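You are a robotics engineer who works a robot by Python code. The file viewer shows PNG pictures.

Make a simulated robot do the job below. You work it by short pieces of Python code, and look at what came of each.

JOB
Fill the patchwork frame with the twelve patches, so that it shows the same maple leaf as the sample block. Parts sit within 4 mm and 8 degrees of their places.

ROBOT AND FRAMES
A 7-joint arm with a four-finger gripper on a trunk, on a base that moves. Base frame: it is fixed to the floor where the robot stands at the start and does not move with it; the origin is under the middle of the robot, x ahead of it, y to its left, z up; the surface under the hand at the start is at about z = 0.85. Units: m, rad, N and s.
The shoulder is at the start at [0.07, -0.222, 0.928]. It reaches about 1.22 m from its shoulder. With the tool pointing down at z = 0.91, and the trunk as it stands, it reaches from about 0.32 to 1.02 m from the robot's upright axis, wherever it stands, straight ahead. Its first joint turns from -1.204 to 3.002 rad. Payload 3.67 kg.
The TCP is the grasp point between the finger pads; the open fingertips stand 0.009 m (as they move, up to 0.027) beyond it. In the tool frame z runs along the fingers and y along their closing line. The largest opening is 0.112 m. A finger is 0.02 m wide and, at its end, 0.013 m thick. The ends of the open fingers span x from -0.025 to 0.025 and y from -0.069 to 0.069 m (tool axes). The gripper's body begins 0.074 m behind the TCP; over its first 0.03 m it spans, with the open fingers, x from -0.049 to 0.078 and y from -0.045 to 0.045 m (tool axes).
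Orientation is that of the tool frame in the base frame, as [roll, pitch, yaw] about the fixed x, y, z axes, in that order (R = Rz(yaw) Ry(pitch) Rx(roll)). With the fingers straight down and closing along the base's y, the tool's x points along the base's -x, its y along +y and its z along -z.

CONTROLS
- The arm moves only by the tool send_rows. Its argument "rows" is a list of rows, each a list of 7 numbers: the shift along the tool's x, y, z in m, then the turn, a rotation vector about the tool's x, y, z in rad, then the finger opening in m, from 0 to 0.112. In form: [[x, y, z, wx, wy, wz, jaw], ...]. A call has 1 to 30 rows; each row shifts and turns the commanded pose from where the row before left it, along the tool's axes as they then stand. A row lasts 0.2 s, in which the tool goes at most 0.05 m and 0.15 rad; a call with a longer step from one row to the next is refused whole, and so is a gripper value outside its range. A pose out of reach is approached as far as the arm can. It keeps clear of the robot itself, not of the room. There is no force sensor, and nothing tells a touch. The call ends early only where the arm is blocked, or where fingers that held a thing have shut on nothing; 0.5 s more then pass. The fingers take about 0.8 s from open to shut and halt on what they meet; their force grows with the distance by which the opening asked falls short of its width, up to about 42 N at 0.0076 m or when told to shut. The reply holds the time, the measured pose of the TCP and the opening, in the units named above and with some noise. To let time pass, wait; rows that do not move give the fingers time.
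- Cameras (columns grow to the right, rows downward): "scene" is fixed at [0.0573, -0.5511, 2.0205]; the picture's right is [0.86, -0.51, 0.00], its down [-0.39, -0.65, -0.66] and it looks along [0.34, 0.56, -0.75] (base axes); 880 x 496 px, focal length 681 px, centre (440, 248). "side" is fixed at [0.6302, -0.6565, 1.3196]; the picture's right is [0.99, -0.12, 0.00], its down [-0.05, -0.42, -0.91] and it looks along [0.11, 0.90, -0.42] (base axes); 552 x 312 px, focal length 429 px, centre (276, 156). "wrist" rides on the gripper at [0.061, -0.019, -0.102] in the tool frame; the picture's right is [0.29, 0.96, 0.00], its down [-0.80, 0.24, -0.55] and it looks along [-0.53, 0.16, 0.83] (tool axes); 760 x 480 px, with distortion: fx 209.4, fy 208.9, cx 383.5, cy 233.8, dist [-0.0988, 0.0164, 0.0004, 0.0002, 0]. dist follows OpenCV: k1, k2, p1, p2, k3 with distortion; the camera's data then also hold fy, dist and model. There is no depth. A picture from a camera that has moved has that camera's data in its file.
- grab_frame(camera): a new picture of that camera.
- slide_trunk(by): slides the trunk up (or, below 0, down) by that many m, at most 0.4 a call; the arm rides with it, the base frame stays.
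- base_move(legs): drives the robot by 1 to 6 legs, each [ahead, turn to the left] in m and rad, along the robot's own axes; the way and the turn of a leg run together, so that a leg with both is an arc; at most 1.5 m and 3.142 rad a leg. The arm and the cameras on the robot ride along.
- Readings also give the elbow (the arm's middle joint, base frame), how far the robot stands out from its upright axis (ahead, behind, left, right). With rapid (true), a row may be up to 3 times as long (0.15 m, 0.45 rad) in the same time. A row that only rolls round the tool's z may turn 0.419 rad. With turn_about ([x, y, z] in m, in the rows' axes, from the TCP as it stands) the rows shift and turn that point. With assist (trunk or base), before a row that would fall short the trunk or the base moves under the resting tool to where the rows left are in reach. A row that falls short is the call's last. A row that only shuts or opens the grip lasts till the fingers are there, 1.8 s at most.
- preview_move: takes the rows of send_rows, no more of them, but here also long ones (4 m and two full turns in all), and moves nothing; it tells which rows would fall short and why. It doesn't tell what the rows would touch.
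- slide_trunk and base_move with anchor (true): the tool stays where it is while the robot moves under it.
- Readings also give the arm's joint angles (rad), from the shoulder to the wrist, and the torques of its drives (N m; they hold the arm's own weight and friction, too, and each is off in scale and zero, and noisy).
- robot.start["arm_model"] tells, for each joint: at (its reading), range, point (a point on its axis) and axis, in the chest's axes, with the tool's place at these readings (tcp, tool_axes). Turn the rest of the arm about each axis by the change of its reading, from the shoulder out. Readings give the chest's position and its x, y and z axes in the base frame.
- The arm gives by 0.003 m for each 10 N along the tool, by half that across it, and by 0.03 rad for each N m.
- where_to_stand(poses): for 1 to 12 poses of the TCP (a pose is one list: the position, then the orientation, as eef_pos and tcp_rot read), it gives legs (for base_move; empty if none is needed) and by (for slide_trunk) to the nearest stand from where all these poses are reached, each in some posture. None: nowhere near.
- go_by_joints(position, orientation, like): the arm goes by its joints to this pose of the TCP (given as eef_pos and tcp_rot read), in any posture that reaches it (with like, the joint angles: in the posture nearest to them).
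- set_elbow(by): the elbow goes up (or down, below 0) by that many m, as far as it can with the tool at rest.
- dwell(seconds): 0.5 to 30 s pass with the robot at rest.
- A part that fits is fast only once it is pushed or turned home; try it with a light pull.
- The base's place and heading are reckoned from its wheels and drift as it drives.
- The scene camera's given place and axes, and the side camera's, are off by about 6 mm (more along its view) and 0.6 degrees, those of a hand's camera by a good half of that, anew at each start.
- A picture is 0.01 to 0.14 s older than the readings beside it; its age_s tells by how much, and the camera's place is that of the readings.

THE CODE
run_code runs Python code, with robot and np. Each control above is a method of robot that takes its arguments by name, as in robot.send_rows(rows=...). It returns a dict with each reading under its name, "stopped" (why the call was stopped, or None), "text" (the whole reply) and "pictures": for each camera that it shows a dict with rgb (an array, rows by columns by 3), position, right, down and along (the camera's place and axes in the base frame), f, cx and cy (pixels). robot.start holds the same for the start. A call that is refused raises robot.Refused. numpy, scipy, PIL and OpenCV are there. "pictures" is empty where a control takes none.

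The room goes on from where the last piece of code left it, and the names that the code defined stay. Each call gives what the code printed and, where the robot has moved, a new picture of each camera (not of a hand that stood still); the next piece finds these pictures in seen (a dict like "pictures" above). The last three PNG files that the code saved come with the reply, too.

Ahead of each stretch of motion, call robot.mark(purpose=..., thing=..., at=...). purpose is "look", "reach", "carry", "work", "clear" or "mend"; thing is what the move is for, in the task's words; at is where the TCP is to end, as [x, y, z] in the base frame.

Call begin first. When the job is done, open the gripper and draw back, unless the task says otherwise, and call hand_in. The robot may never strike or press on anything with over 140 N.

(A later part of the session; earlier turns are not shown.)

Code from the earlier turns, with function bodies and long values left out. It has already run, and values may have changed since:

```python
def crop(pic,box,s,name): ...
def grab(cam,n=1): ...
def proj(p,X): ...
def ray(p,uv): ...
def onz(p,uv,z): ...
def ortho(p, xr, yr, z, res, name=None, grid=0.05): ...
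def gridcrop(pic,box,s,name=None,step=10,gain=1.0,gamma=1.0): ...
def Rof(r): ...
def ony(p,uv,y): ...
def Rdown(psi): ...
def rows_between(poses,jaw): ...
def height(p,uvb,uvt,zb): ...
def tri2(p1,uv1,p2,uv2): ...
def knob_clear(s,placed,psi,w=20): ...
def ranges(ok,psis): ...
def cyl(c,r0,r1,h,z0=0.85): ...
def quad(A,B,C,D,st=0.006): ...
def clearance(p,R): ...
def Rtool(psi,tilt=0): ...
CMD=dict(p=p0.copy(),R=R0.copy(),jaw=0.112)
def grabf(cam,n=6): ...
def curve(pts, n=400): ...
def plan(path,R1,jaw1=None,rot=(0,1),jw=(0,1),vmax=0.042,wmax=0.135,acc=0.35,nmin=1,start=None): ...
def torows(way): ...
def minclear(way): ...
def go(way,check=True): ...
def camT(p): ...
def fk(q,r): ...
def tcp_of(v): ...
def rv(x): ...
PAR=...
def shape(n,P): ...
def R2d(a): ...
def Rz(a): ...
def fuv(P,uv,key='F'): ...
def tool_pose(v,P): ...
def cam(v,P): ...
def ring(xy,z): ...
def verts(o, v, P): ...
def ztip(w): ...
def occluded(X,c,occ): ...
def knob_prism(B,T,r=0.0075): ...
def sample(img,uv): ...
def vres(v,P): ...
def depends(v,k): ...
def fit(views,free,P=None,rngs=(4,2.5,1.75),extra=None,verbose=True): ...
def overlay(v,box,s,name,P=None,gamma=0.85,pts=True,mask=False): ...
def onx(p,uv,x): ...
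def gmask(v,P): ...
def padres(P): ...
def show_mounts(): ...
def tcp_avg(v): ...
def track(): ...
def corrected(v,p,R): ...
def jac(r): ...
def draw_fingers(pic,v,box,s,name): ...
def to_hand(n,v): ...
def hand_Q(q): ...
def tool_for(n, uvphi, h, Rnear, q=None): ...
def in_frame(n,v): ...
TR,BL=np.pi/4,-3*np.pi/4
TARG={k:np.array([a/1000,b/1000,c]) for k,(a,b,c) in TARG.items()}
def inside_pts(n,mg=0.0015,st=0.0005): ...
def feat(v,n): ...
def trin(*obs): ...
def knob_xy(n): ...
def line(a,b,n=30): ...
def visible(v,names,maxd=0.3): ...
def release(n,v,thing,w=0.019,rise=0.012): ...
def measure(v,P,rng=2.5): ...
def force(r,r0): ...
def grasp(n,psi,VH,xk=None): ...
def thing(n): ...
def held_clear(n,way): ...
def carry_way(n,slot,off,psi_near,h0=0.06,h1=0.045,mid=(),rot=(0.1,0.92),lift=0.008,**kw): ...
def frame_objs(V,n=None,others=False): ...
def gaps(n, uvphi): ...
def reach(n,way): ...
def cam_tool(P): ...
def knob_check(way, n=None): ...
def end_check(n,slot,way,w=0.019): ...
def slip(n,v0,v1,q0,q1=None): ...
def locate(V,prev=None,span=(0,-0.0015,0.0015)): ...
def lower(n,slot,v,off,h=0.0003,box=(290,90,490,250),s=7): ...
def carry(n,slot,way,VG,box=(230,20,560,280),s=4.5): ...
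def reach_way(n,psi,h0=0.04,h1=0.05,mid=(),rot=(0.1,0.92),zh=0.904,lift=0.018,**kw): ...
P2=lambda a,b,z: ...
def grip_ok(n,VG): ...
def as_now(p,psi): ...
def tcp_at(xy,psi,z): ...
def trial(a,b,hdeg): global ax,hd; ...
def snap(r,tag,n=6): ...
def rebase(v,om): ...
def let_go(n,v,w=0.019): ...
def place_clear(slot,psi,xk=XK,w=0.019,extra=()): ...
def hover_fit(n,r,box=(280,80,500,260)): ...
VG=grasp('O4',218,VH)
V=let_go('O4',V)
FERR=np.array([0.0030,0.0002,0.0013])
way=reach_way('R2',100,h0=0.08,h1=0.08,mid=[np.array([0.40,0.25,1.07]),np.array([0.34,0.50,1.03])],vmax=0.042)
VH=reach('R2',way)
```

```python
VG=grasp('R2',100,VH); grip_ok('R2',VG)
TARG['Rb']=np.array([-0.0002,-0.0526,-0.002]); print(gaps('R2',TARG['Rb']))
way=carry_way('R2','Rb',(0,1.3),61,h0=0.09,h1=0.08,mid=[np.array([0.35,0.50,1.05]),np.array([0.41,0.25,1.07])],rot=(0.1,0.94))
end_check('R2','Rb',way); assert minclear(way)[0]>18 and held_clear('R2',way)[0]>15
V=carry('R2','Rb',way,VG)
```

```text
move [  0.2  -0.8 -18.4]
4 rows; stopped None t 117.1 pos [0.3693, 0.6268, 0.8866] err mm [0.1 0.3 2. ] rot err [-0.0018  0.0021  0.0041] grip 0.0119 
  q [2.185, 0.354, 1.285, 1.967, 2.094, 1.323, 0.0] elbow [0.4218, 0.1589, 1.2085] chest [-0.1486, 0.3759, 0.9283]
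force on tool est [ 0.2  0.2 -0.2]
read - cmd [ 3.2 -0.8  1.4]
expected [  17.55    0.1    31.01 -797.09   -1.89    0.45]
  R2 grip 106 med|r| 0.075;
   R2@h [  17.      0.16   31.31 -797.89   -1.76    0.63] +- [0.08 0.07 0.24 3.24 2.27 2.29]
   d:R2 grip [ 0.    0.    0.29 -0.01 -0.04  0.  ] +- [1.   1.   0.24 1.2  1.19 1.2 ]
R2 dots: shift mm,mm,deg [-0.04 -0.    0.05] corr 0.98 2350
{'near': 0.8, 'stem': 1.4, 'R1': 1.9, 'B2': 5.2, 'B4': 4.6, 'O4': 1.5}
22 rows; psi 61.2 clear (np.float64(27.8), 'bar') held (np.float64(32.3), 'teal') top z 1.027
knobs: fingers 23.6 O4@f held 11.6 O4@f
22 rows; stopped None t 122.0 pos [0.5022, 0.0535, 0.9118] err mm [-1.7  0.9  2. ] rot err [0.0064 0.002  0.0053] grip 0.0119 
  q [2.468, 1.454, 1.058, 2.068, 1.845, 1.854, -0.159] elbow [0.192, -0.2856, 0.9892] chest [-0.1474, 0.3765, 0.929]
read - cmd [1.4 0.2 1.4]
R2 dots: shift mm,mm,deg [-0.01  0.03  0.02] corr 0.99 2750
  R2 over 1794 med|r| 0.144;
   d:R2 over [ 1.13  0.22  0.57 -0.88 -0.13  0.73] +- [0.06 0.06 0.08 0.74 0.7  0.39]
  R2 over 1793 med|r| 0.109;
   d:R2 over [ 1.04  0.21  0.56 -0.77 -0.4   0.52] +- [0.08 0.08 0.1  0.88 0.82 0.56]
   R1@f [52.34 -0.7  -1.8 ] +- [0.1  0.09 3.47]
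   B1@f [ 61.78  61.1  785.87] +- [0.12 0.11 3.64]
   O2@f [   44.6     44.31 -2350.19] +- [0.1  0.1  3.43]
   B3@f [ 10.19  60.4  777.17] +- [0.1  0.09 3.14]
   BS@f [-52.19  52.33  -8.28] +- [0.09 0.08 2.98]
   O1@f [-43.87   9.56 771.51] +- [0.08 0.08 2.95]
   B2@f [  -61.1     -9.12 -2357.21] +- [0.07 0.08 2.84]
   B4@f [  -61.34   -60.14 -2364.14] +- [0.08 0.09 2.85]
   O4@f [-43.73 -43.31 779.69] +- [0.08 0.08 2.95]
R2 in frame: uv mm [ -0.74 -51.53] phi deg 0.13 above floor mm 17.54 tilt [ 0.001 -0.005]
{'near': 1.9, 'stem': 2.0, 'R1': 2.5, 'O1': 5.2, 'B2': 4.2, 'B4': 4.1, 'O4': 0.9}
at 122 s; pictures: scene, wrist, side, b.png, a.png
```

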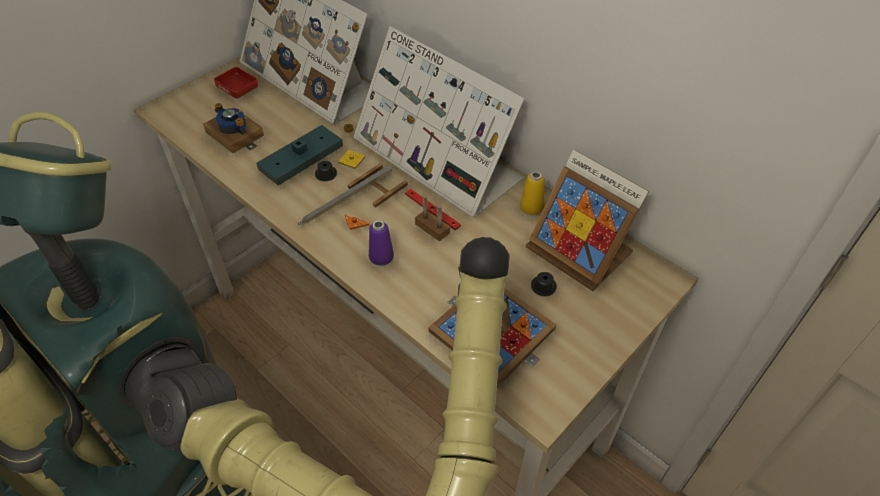

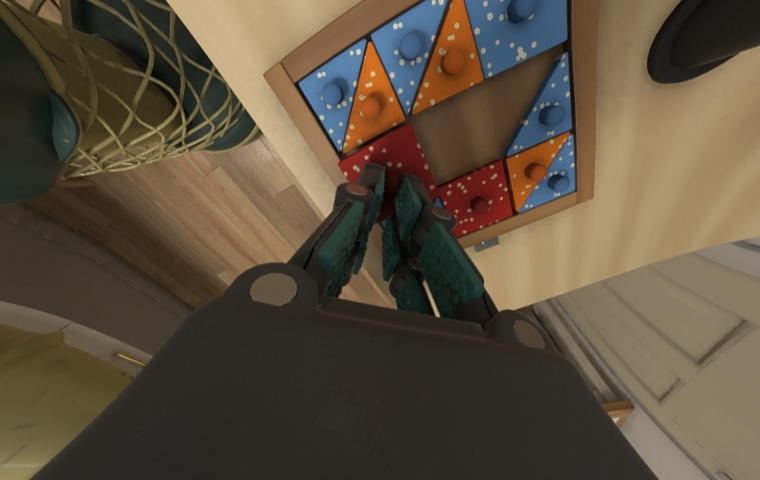

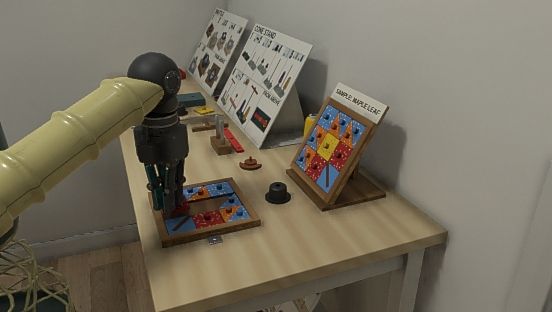

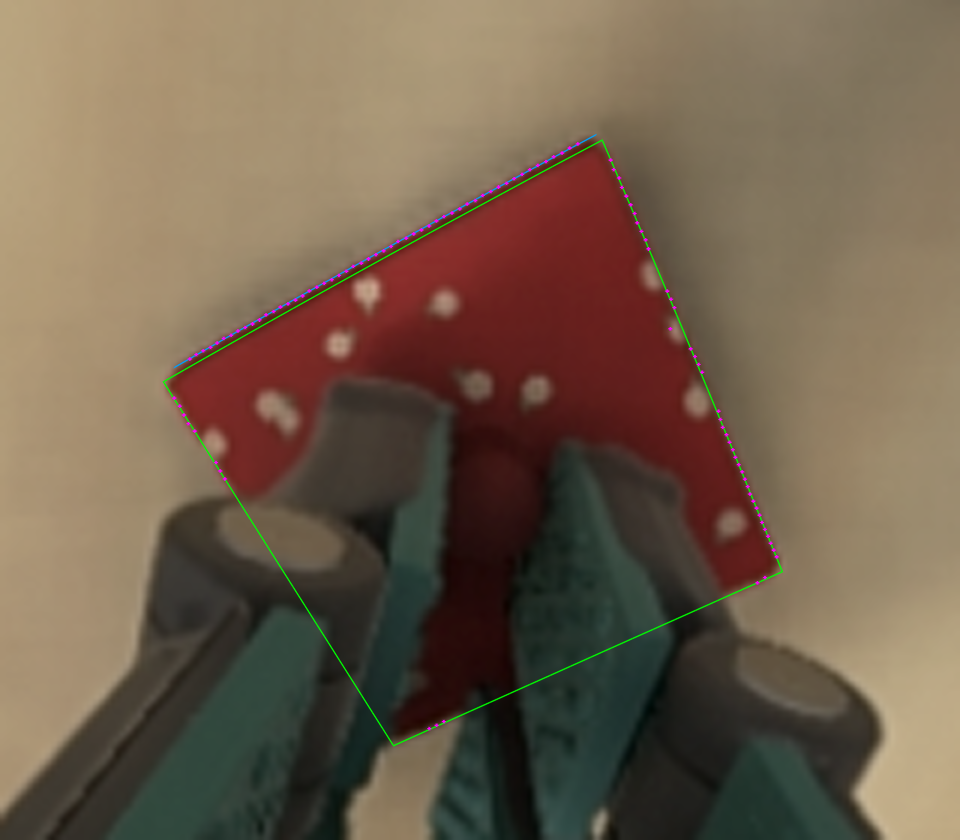

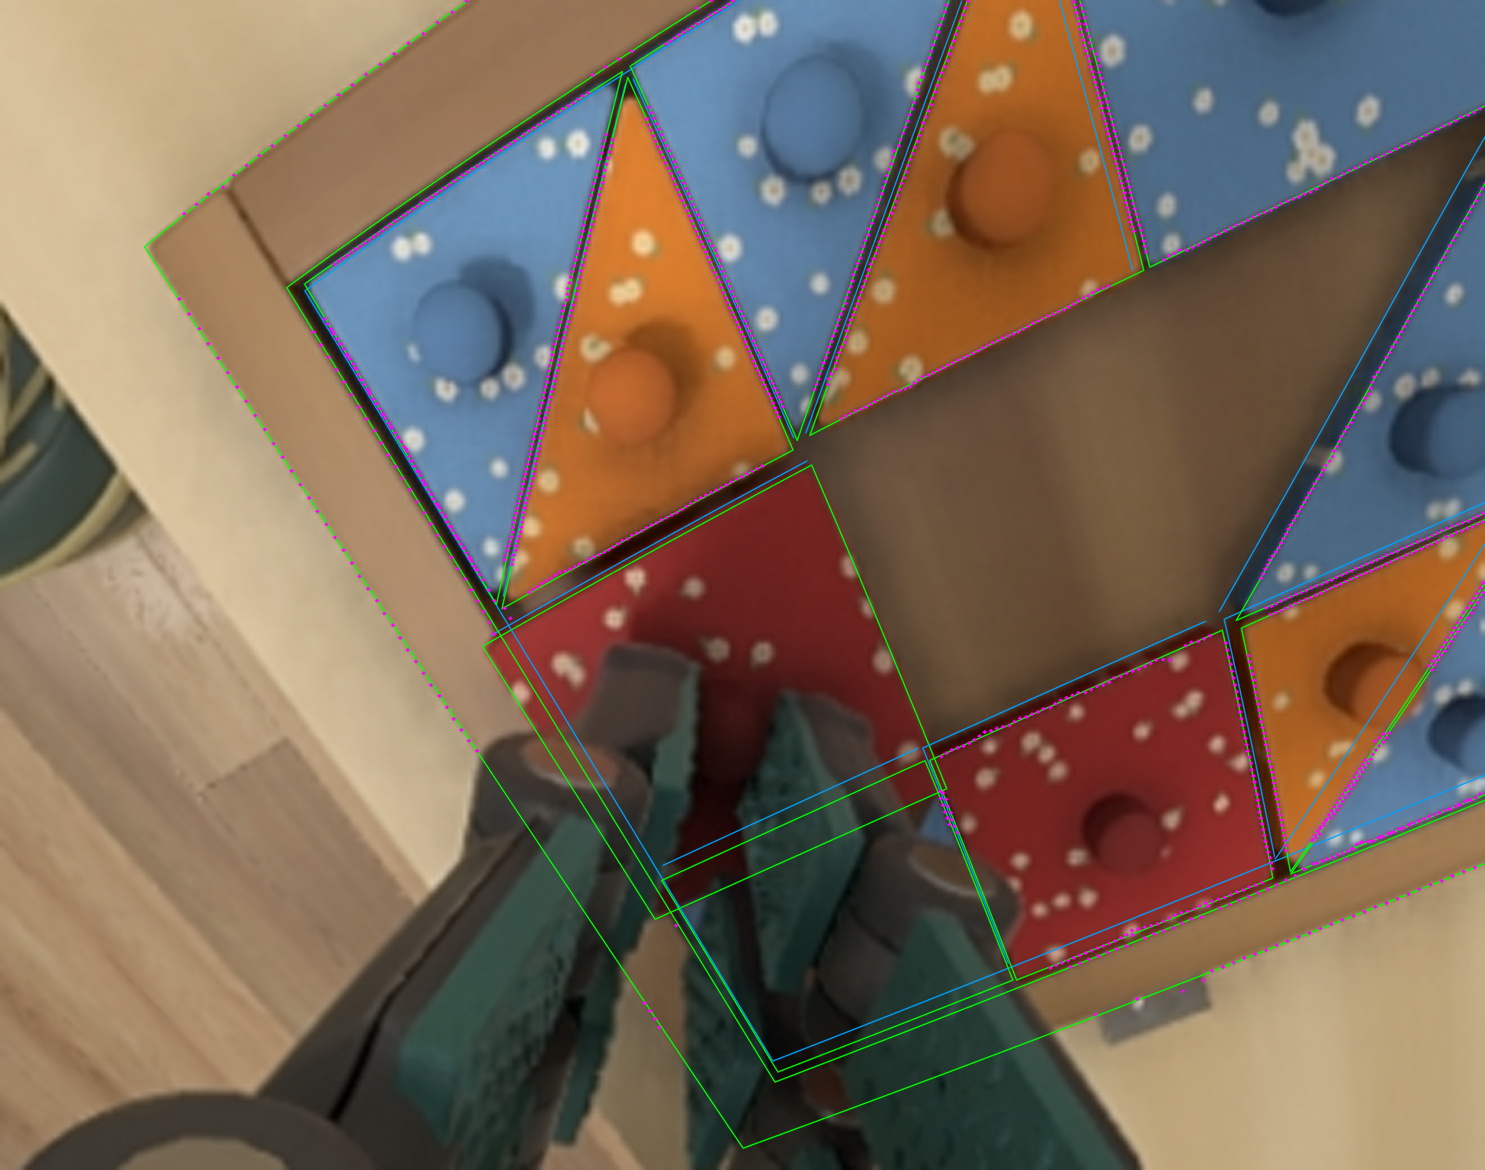

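```python
def near(n,slot,v,off,h=0.0085):
    _,Rn=tool_pose(v,PAR); off=np.array([off[0]/1000,off[1]/1000,0]); way=[]
    for hh in (h+0.0035,h):
        p,R=tool_for(n,TARG[slot]+off,hh,Rn); way.append((*corrected(v,p,R),CMD['jaw']))
    r=go(way); V=snap(r,n+' near'); frame_objs(V,n); force(r,v['r']); PAR[n+'@h']=slip(n,v,V,PAR[n+'@h'])
    locate(V,v); q,_=in_frame(n,V); V['gaps']=gaps(n,q); print(V['gaps']); return V
def seat(n,slot,v,off,h=0.0003,box=(290,90,490,250),s=7):
    _,Rn=tool_pose(v,PAR); way=[]; off=np.array([off[0]/1000,off[1]/1000,0])
    for hh,f in [(0.005,1),(0.002,0.6),(h,0)]:
        p,R=tool_for(n,TARG[slot]+f*off,hh,Rn); way.append((*corrected(v,p,R),CMD['jaw']))
    r=go(way); V=snap(r,n+' set'); frame_objs(V,n); force(r,v['r'])
    PAR[n+'@h']=slip(n,v,V,PAR[n+'@h'])
    locate(V,v); q,_=in_frame(n,V); print(gaps(n,q)); overlay(V,box,s,'a.png',pts=False); return V
OFFS=FERR.copy()
V=near('R2','Rb',V,(0,1.1))
assert min(V['gaps'].values())>0.5
V=seat('R2','Rb',V,(0,1.1))
```

```text
2 rows; stopped None t 123.3 pos [0.5028, 0.0513, 0.9032] err mm [-1.2 -0.9  2.4] rot err [-0.0036  0.0002  0.0006] grip 0.0119 
  q [2.461, 1.457, 1.049, 2.077, 1.827, 1.848, -0.15] elbow [0.1954, -0.2902, 0.9893] chest [-0.1473, 0.3764, 0.929]
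read - cmd [ 2.1 -0.7  2.5]
force on tool est [ 1.1 -0.  -1.4]
R2 dots: shift mm,mm,deg [-0.   -0.   -0.02] corr 1.0 2750
  R2 near 1804 med|r| 0.103;
   d:R2 near [ 0.45  0.44  0.31  0.46 -0.47  0.07] +- [0.05 0.05 0.07 0.68 0.63 0.35]
R2 in frame: uv mm [  0.43 -51.21] phi deg -0.39 above floor mm 8.87 tilt [-0.002  0.007]
{'near': 2.1, 'stem': 0.7, 'R1': 1.1, 'O1': 5.2, 'B2': 5.3, 'B4': 5.0, 'O4': 2.3}
3 rows; stopped None t 124.2 pos [0.5006, 0.0521, 0.8954] err mm [-2.1 -0.1  3.3] rot err [-0.0016 -0.006   0.0008] grip 0.0119 
  q [2.457, 1.47, 1.044, 2.087, 1.822, 1.836, -0.154] elbow [0.1917, -0.2926, 0.9842] chest [-0.1473, 0.3764, 0.929]
read - cmd [ 1.1 -0.1  2.9]
force on tool est [ 1.6 -0.3  1.3]
R2 dots: shift mm,mm,deg [ 0.    0.01 -0.03] corr 1.0 2750
  R2 set 1780 med|r| 0.107;
   d:R2 set [0.03 0.32 0.57 0.12 0.75 0.33] +- [0.04 0.05 0.07 0.67 0.61 0.36]
R2 in frame: uv mm [ -0.61 -53.39] phi deg -0.08 above floor mm 0.79 tilt [-0.002 -0.001]
{'near': 0.0, 'stem': 1.9, 'R1': 2.3, 'B2': 5.1, 'B4': 4.1, 'O4': 1.2}
at 124 s; pictures: scene, wrist, side, a.png
```

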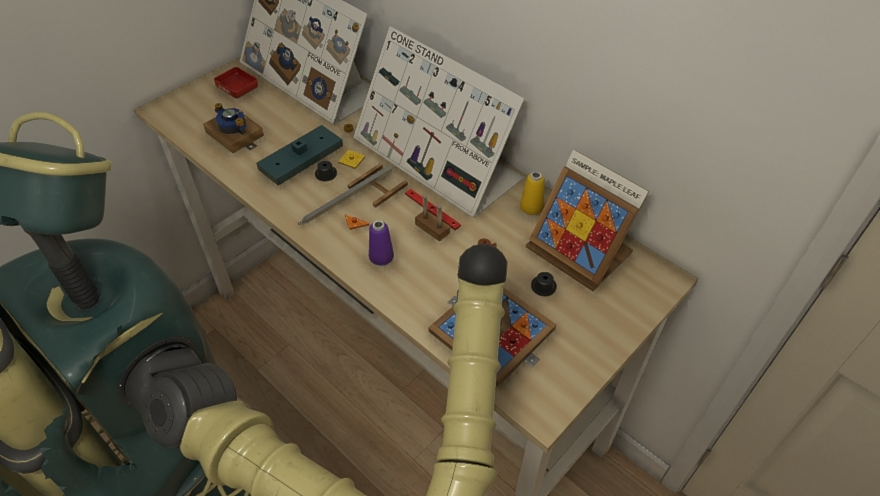

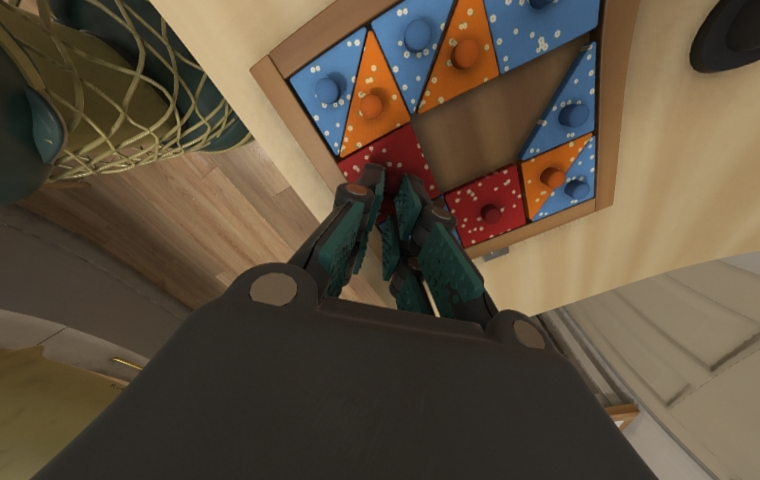

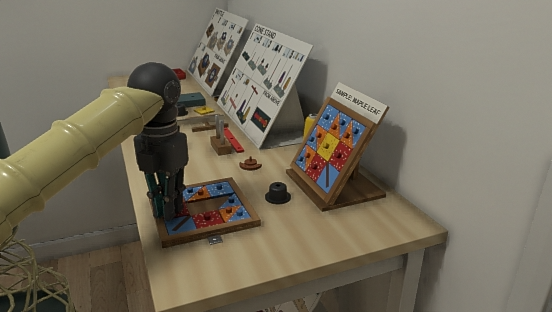

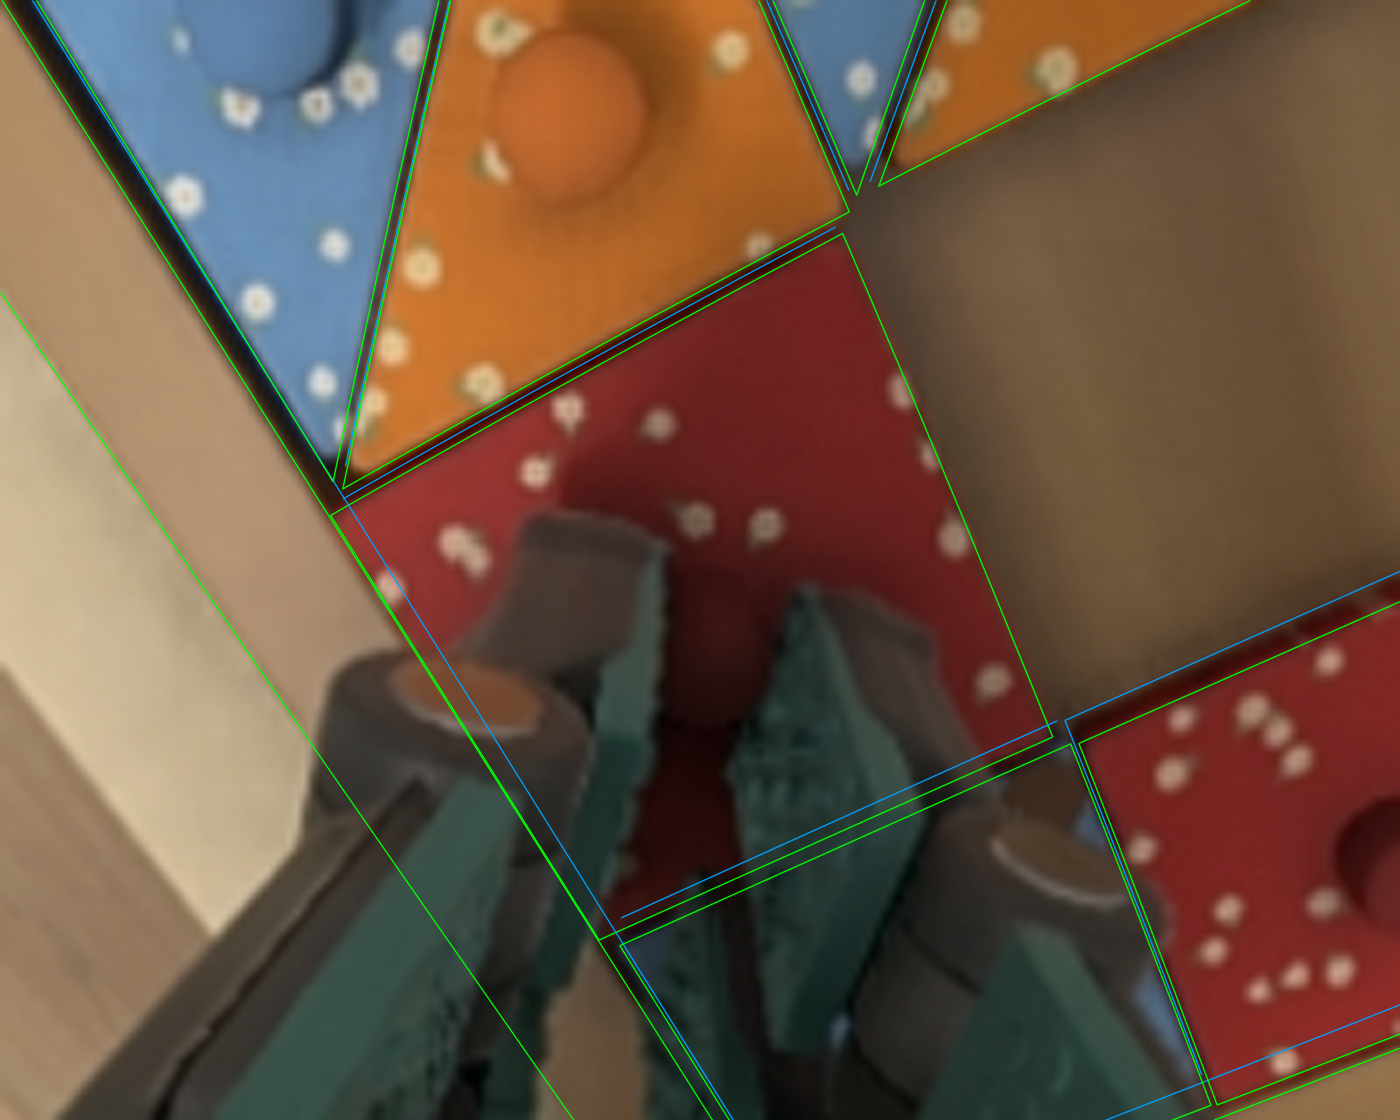

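```python
import inspect
V=let_go('R2',V)
overlay(V,(230,20,560,280),4,'a.png',pts=False)
for psi in range(-50,60,5): print(psi,place_clear('Otm',psi),place_clear('Otm',psi,xk=0.018),end=' | ')
print()
for psi in range(-60,170,5): print(psi,place_clear('Y',psi,extra=('Otm',)),end=' | ')
print(gaps('O3',TARG['Otm']),gaps('Y',TARG['Y']))
```

```text
R2 in frame: uv mm [ -0.61 -53.39] phi deg -0.08 above floor mm 0.79 tilt [-0.002 -0.001]
1 rows; stopped None t 125.0 pos [0.5007, 0.0521, 0.8952] err mm [-2.  -0.1  3.1] rot err [-0.0014 -0.0036  0.0008] grip 0.0194 
  q [2.456, 1.47, 1.042, 2.086, 1.822, 1.836, -0.155] elbow [0.1903, -0.293, 0.9791] chest [-0.1474, 0.3764, 0.929]
read - cmd [ 1.2 -0.1  2.7]
force on tool est [-2.3  0.3  0.7]
  R2 off 1794 med|r| 0.104;
   d:R2 off [0.14 0.26 0.43 0.71 0.01 0.45] +- [0.04 0.05 0.07 0.67 0.59 0.35]
R2 in frame: uv mm [ -0.57 -53.28] phi deg -0.08 above floor mm 0.55 tilt [-0.001 -0.002]
R2 dots: shift mm,mm,deg [ 0.07 -0.14  0.01] corr 0.98 2384
R2 in frame: uv mm [ -0.72 -53.34] phi deg -0.07 above floor mm 0.0 tilt [-0.001 -0.002]
{'near': 0.1, 'stem': 2.0, 'R1': 2.4, 'B2': 5.0, 'B4': 4.0, 'O4': 1.1}
-50 -2.6 -2.6 | -45 0.4 -1.1 | -40 1.3 -0.2 | -35 2.1 0.6 | -30 3.7 2.5 | -25 1.8 0.3 | -20 1.1 -0.4 | -15 0.1 -1.4 | -10 -1.2 -2.7 | -5 -2.9 -4.4 | 0 -3.2 -3.4 | 5 0.2 0.2 | 10 3.6 3.6 | 15 2.3 3.8 | 20 0.7 2.2 | 25 -1.1 0.4 | 30 -3.0 -1.5 | 35 -4.9 -3.4 | 40 -4.9 -4.8 | 45 -4.3 -4.3 | 50 -3.9 -3.9 | 55 -3.8 -3.8 | 
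-60 -6.0 | -55 -4.9 | -50 -1.7 | -45 1.3 | -40 4.1 | -35 6.7 | -30 9.0 | -25 5.7 | -20 2.3 | -15 0.3 | -10 0.9 | -5 2.7 | 0 4.0 | 5 5.0 | 10 5.7 | 15 7.2 | 20 5.7 | 25 5.0 | 30 4.0 | 35 2.6 | 40 0.8 | 45 0.3 | 50 2.5 | 55 5.9 | 60 8.4 | 65 5.1 | 70 1.6 | 75 -0.7 | 80 -0.0 | 85 1.7 | 90 3.1 | 95 4.1 | 100 4.8 | 105 6.4 | 110 4.7 | 115 4.0 | 120 3.0 | 125 1.7 | 130 -0.1 | 135 -0.7 | 140 1.7 | 145 5.2 | 150 8.6 | 155 6.3 | 160 3.7 | 165 0.9 | {'far': 3.5, 'R1': 5.2, 'O2': 4.9, 'B3': 1.0, 'BS': 1.9, 'O1': 2.3} {'stem': 1.3, 'R1': 1.7, 'O2': 2.8, 'B3': 3.6, 'BS': 1.8, 'O1': 1.8, 'B2': 4.4, 'O4': 1.7, 'R2': 2.7}
at 125 s; pictures: scene, wrist, side, a.png
```

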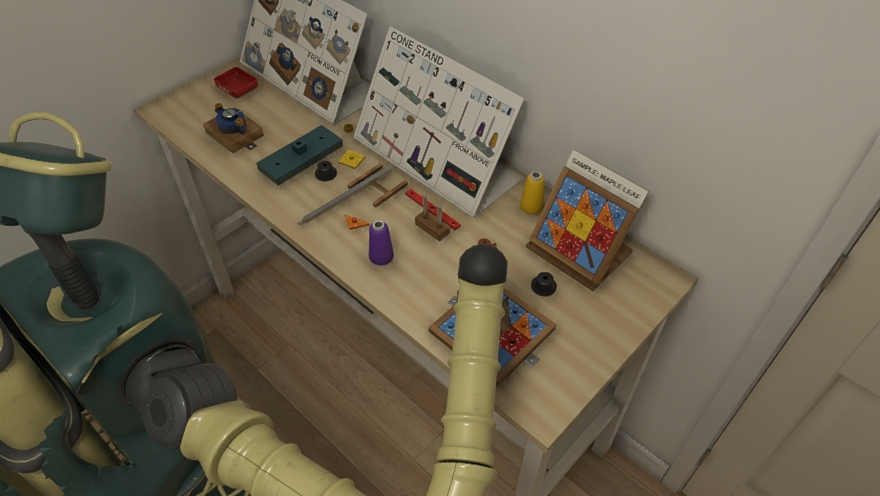

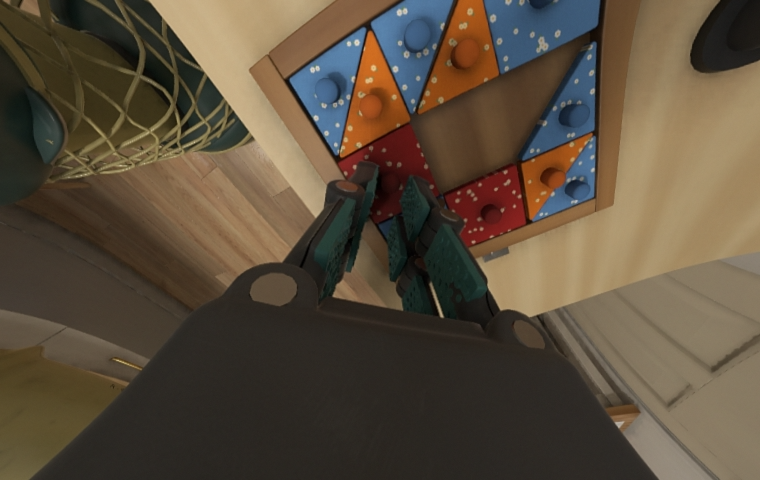

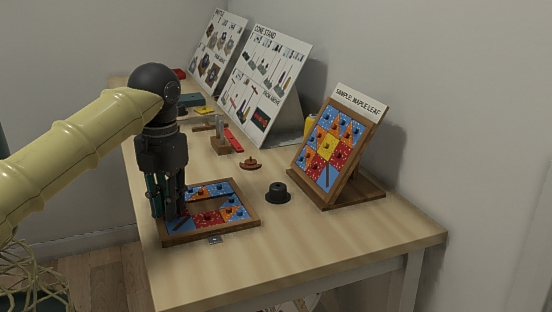

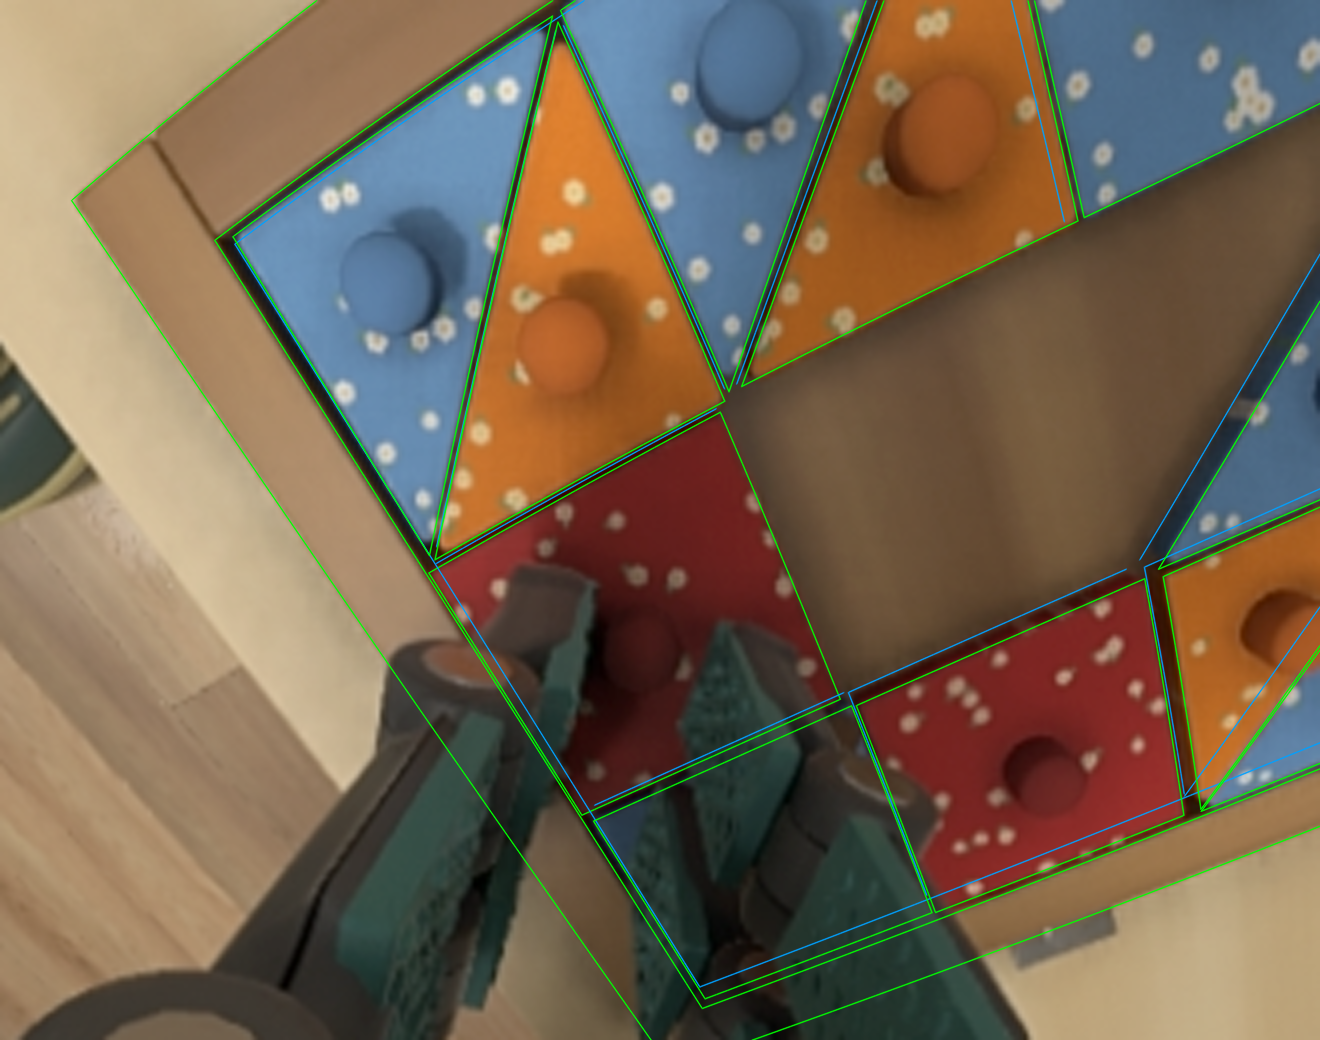

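```python
for psi in range(8,20): print(psi,place_clear('Otm',psi),place_clear('Otm',psi,xk=0.0175),end=' | ')
OFFS=np.array([0.0020,0.0003,0.0010])
n='O3'; psi=75
way=reach_way(n,psi,h0=0.08,h1=0.08,mid=[np.array([0.40,0.25,1.07]),np.array([0.36,0.50,1.04])],vmax=0.042)
print(PAR[n]); print(np.array([w[0] for w in way]).round(3))
```

```text
8 2.3 2.3 | 9 3.0 3.0 | 10 3.6 3.6 | 11 3.5 4.3 | 12 3.2 4.2 | 13 2.9 3.9 | 14 2.6 3.6 | 15 2.3 3.3 | 16 2.0 3.0 | 17 1.7 2.7 | 18 1.3 2.3 | 19 1.0 2.0 | 17 rows, clearance (np.float64(31.7), 'purple') top z 1.024 at grasp (np.float64(0.04152315902623536), 'purple')
knobs: fingers 1.6 R2@f held 9000 None
[ 0.45561  0.49577 -2.56123]
[[0.503 0.052 0.903]
 [0.502 0.054 0.923]
 [0.494 0.07  0.949]
 [0.481 0.101 0.973]
 [0.467 0.136 0.991]
 [0.454 0.173 1.004]
 [0.443 0.212 1.014]
 [0.432 0.251 1.02 ]
 [0.423 0.292 1.024]
 [0.416 0.333 1.024]
 [0.412 0.374 1.021]
 [0.413 0.414 1.011]
 [0.419 0.451 0.993]
 [0.434 0.474 0.962]
 [0.445 0.479 0.934]
 [0.449 0.48  0.913]
 [0.449 0.48  0.903]]
at 125 s; pictures: none, as the robot has not moved
```

```python
psi=74
way=reach_way(n,psi,h0=0.08,h1=0.08,mid=[np.array([0.40,0.25,1.07]),np.array([0.36,0.50,1.04])],vmax=0.042)
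assert minclear(way)[0]>18
VH=reach(n,way)
```

```text
17 rows, clearance (np.float64(31.9), 'purple') top z 1.024 at grasp (np.float64(0.04158557759310922), 'purple')
knobs: fingers 1.6 R2@f held 9000 None
17 rows; stopped None t 128.8 pos [0.448, 0.48, 0.9059] err mm [-1.1  0.4  2.9] rot err [-0.001  -0.0035  0.0005] grip 0.0263 
  q [2.258, 0.646, 1.183, 2.04, 2.077, 1.398, 0.237] elbow [0.3948, 0.0082, 1.1934] chest [-0.1481, 0.3779, 0.9268]
read - cmd [2.  0.1 2.5]
  O3 hover 90 med|r| 0.125;
   O3 [  457.36   496.06 -2558.45] +- [1.   1.01 7.25]
   d:O3 hover [ 0.   -0.   -0.21 -0.01  0.05  0.  ] +- [1.   1.   0.34 1.2  1.2  1.2 ]
true-cmd [1.98 0.22 1.55] ['O3']
at 129 s; pictures: scene, wrist, side, a.png
```

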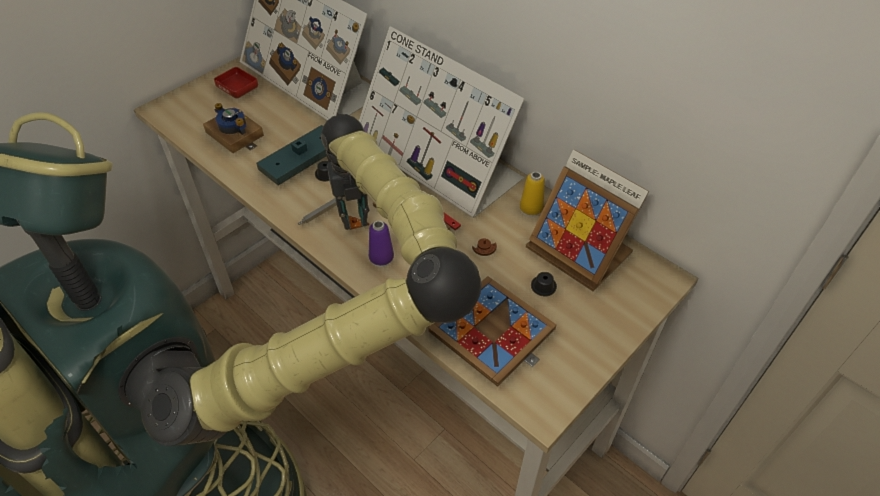

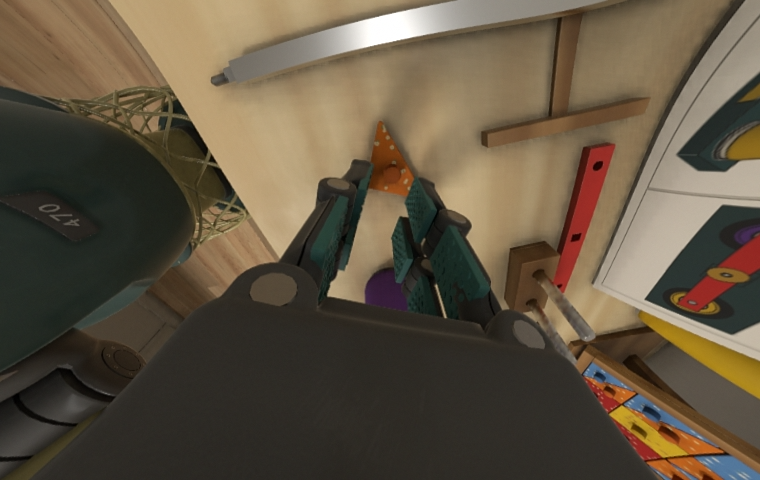

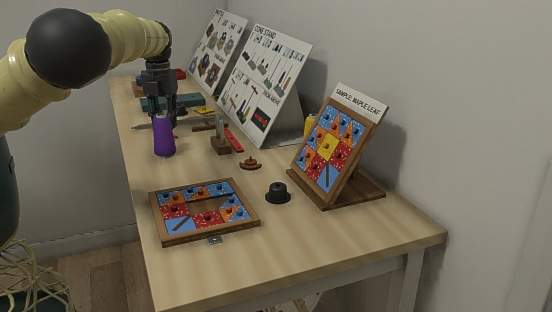

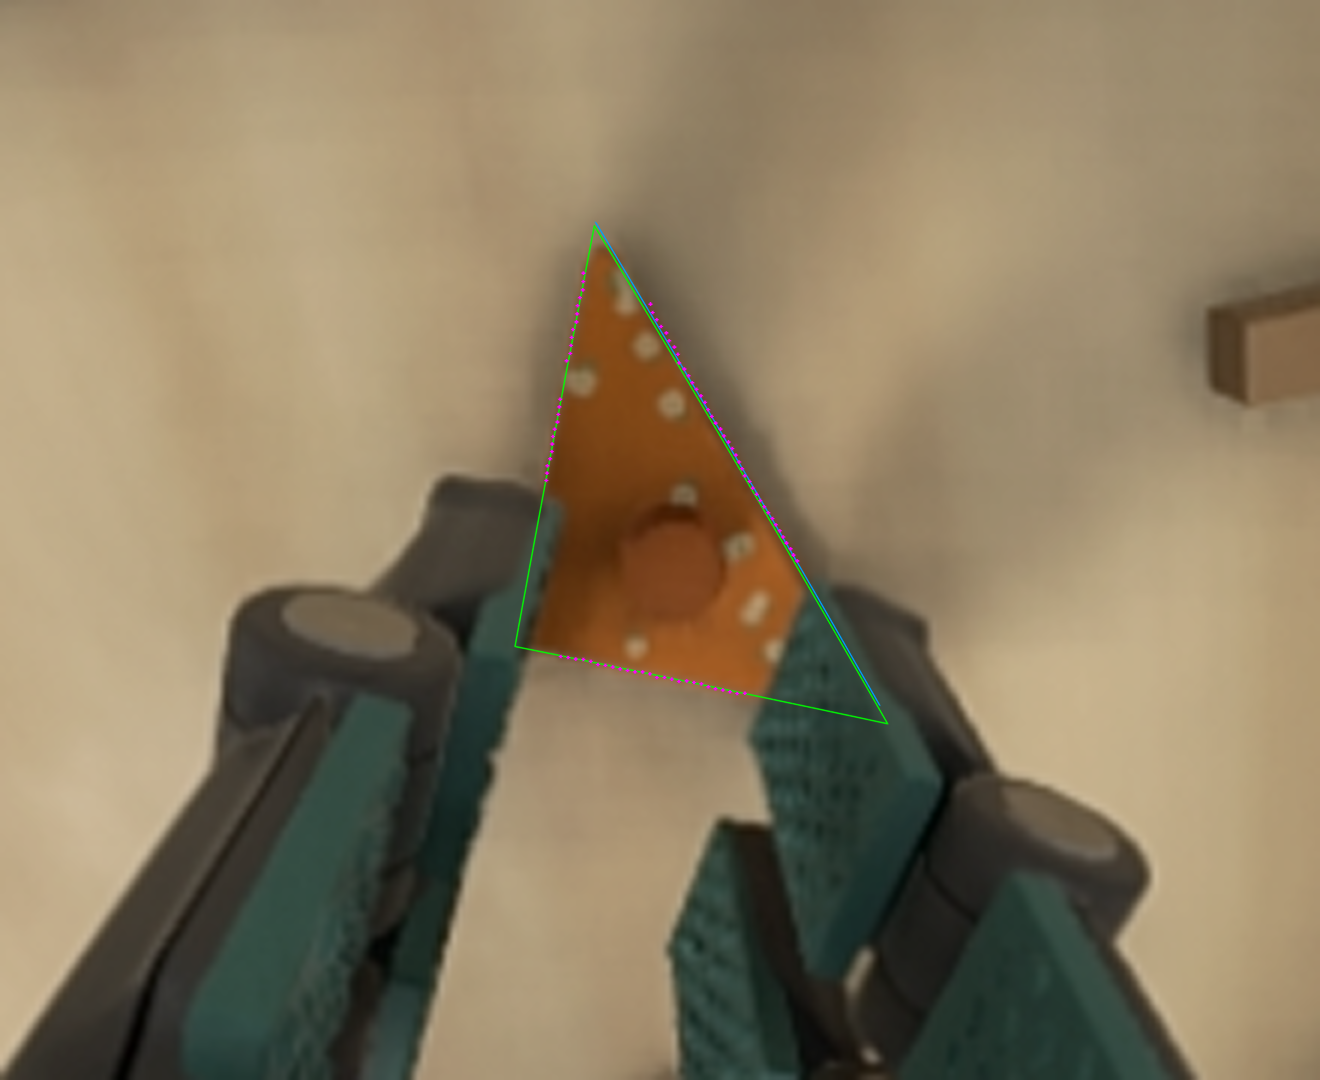

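```python
VG=grasp(n,psi,VH,xk=0.0175); grip_ok(n,VG)
OFFS=FERR.copy(); slot='Otm'
for t in [(-8.2,43.8),(-8.4,43.8),(-8.5,44.0),(-8.6,43.8)]:
    q=np.array([t[0]/1000,t[1]/1000,BL]); print(t,gaps(n,q),gaps(n,q+[0.0006,-0.002,0]))
way=carry_way(n,slot,(0.5,-2.0),11,h0=0.09,h1=0.08,mid=[np.array([0.35,0.50,1.05]),np.array([0.41,0.25,1.07])],rot=(0.1,0.94)); end_check(n,slot,way)
```

```text
move [  1.5  -0.6 -18.9]
4 rows; stopped None t 130.6 pos [0.4488, 0.479, 0.886] err mm [-1.8 -0.   1.9] rot err [ 0.0009  0.0019 -0.0008] grip 0.0126 
  q [2.239, 0.649, 1.168, 2.053, 2.056, 1.372, 0.241] elbow [0.3988, 0.0067, 1.1833] chest [-0.1482, 0.3777, 0.9268]
force on tool est [ 0.7 -0.  -0.8]
read - cmd [ 1.4 -0.7  2.2]
expected [  17.93    0.1    30.96 2434.69   -5.45   -1.15]
  O3 grip 60 med|r| 0.171;
   O3@h [  17.56    0.12   30.79 2427.32   -5.63   -1.1 ] +- [0.14 0.19 0.32 8.7  2.98 3.17]
   d:O3 grip [ 0.    0.   -0.17 -0.01  0.04  0.  ] +- [1.   1.   0.32 1.2  1.2  1.2 ]
O3 dots: shift mm,mm,deg [0.03 0.02 0.29] corr 0.97 765
(-8.2, 43.8) {'far': 3.5, 'R1': 5.2, 'O2': 4.9, 'B3': 1.0, 'BS': 1.9, 'O1': 2.3} {'far': 5.5, 'R1': 3.9, 'O2': 4.3, 'B3': 2.0, 'BS': 2.5, 'O1': 2.9}
(-8.4, 43.8) {'far': 3.5, 'R1': 5.4, 'O2': 5.1, 'B3': 1.2, 'BS': 1.7, 'O1': 2.1} {'far': 5.5, 'R1': 4.1, 'O2': 4.5, 'B3': 2.1, 'BS': 2.3, 'O1': 2.7}
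(-8.5, 44.0) {'far': 3.3, 'R1': 5.6, 'O2': 5.2, 'B3': 1.1, 'BS': 1.6, 'O1': 2.0} {'far': 5.3, 'R1': 4.3, 'O2': 4.6, 'B3': 2.1, 'BS': 2.2, 'O1': 2.6}
(-8.6, 43.8) {'far': 3.5, 'R1': 5.6, 'O2': 5.3, 'B3': 1.3, 'BS': 1.5, 'O1': 1.9} {'far': 5.5, 'R1': 4.3, 'O2': 4.7, 'B3': 2.3, 'BS': 2.1, 'O1': 2.5}
19 rows; psi 11.4 clear (np.float64(33.6), 'purple') held (np.float64(25.7), 'purple') top z 1.027
knobs: fingers 4.5 O1@f held 7.0 B3@f
at 131 s; pictures: scene, wrist, side, a.png, b.png
```

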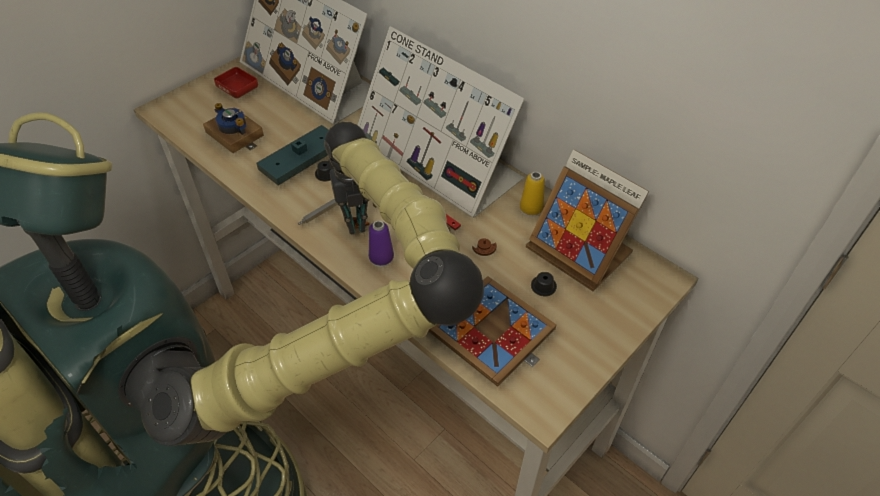

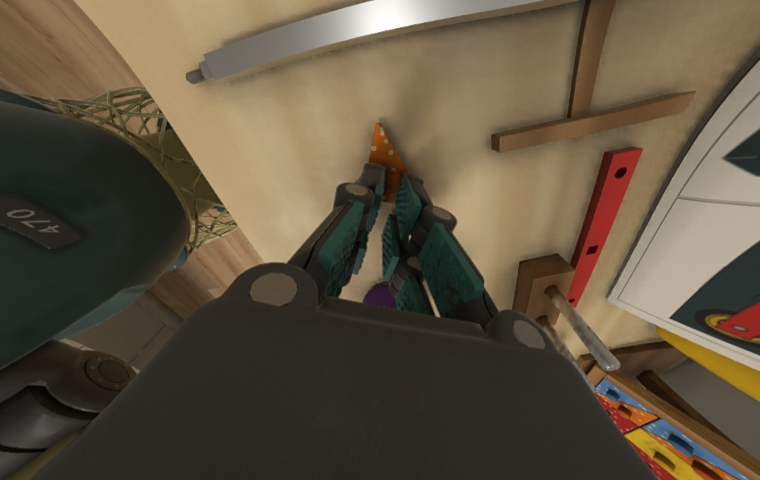

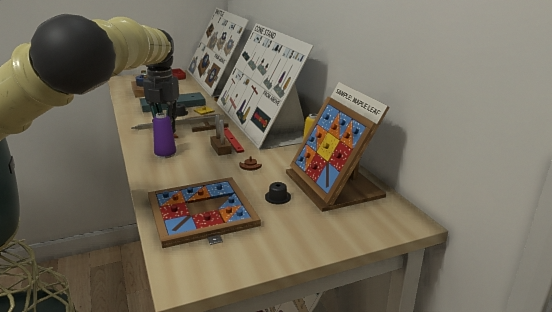

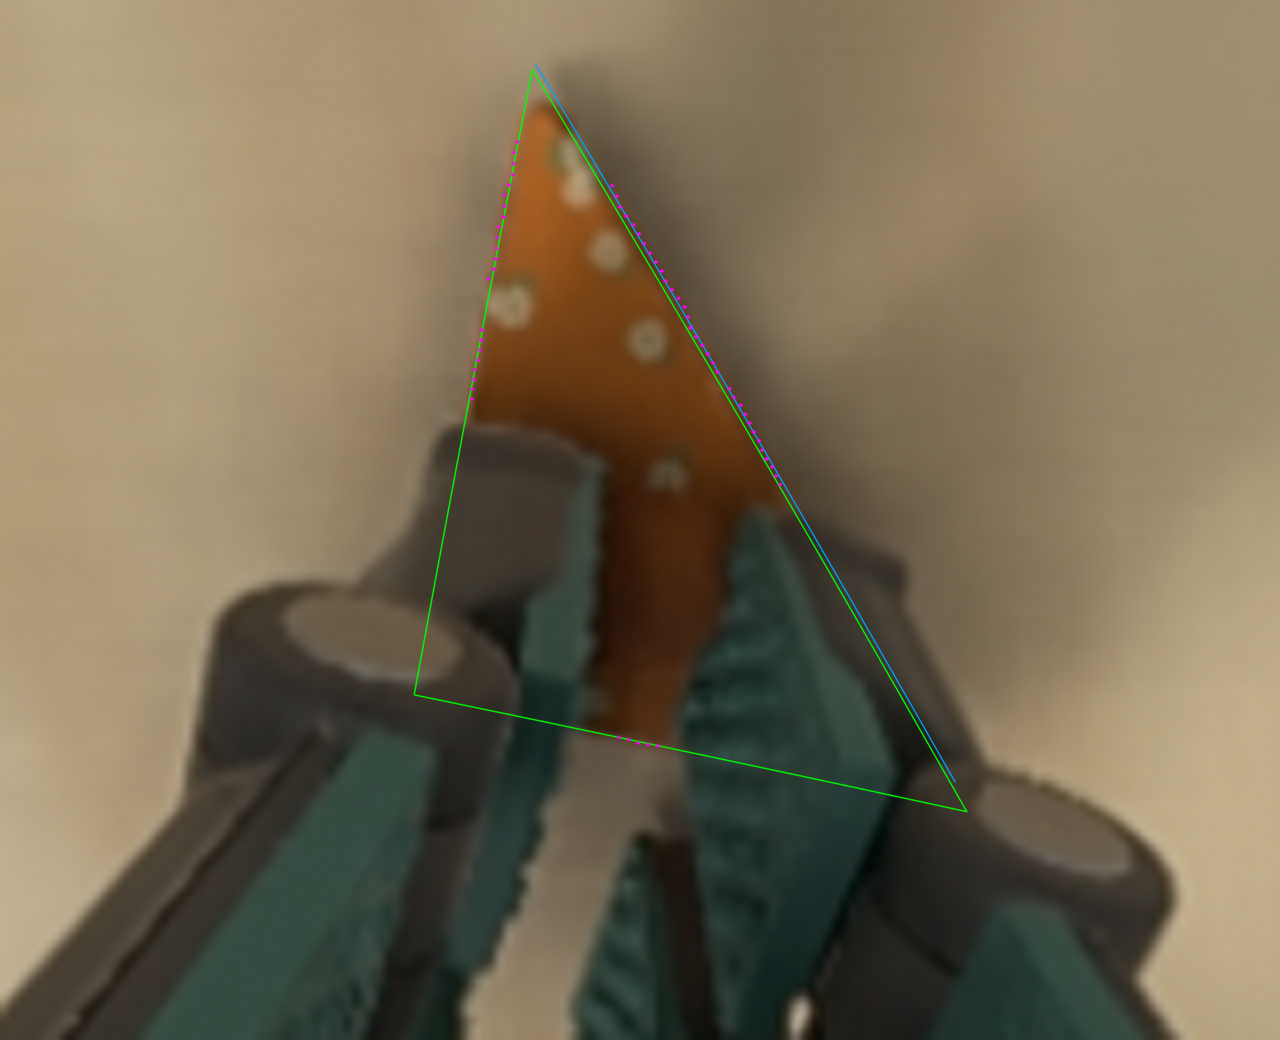

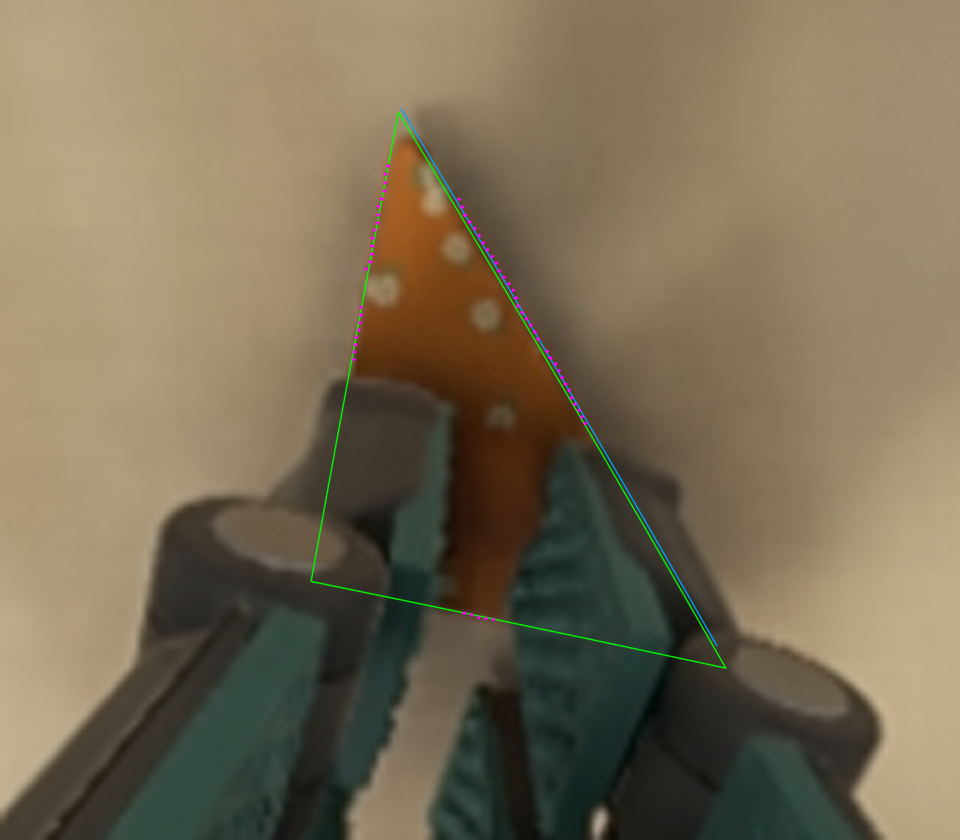

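```python
TARG['Otm']=np.array([-0.0085,0.0442,BL]); off=(0.6,-2.0)
way=carry_way(n,slot,off,11,h0=0.09,h1=0.08,mid=[np.array([0.35,0.50,1.05]),np.array([0.41,0.25,1.07])],rot=(0.1,0.94)); end_check(n,slot,way)
V=carry(n,slot,way,VG)
```

```text
19 rows; psi 11.4 clear (np.float64(33.6), 'purple') held (np.float64(25.7), 'purple') top z 1.027
knobs: fingers 4.1 B3@f held 6.9 B3@f
19 rows; stopped None t 134.9 pos [0.5825, 0.0967, 0.9124] err mm [-0.4  0.2  3.2] rot err [ 0.0001 -0.0009 -0.0026] grip 0.0126 
  q [2.489, 1.253, 0.901, 1.906, 1.885, 1.688, 0.67] elbow [0.2494, -0.2437, 1.0662] chest [-0.1479, 0.3759, 0.9284]
read - cmd [2.7 0.6 3.1]
O3 dots: shift mm,mm,deg [-0.08 -0.13 -0.29] corr 0.96 764
  O3 over 1056 med|r| 0.174;
   d:O3 over [-0.1  -0.43  0.35 -1.22  0.17 -0.28] +- [0.06 0.07 0.06 0.9  0.81 0.58]
  O3 over 1058 med|r| 0.142;
   d:O3 over [-0.2  -0.45  0.35 -1.11 -0.09  0.34] +- [0.08 0.1  0.08 1.01 0.87 0.75]
   R1@f [52.28 -0.44 -1.5 ] +- [0.13 0.12 4.38]
   B1@f [ 61.83  60.99 786.36] +- [0.11 0.1  3.51]
   O2@f [   44.57    44.3  -2348.96] +- [0.1  0.11 3.35]
   B3@f [ 10.18  60.25 777.49] +- [0.1  0.09 3.34]
   BS@f [-52.26  52.17  -7.84] +- [0.09 0.09 3.09]
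   O1@f [-43.84   9.37 772.84] +- [0.14 0.12 4.26]
   B2@f [  -61.14    -9.06 -2358.04] +- [0.11 0.15 4.07]
   B4@f [  -61.34   -60.14 -2364.14] +- [0.2 0.2 5. ]
   O4@f [-43.73 -43.31 779.69] +- [0.2 0.2 5. ]
   R2@f [ -0.72 -53.38  -1.  ] +- [0.2  0.14 4.88]
O3 in frame: uv mm [-7.65 41.84] phi deg -135.14 above floor mm 18.26 tilt [-0.001  0.002]
{'far': 5.5, 'R1': 3.8, 'O2': 4.4, 'B3': 2.0, 'BS': 2.6, 'O1': 2.8}
at 135 s; pictures: scene, wrist, side, a.png
```

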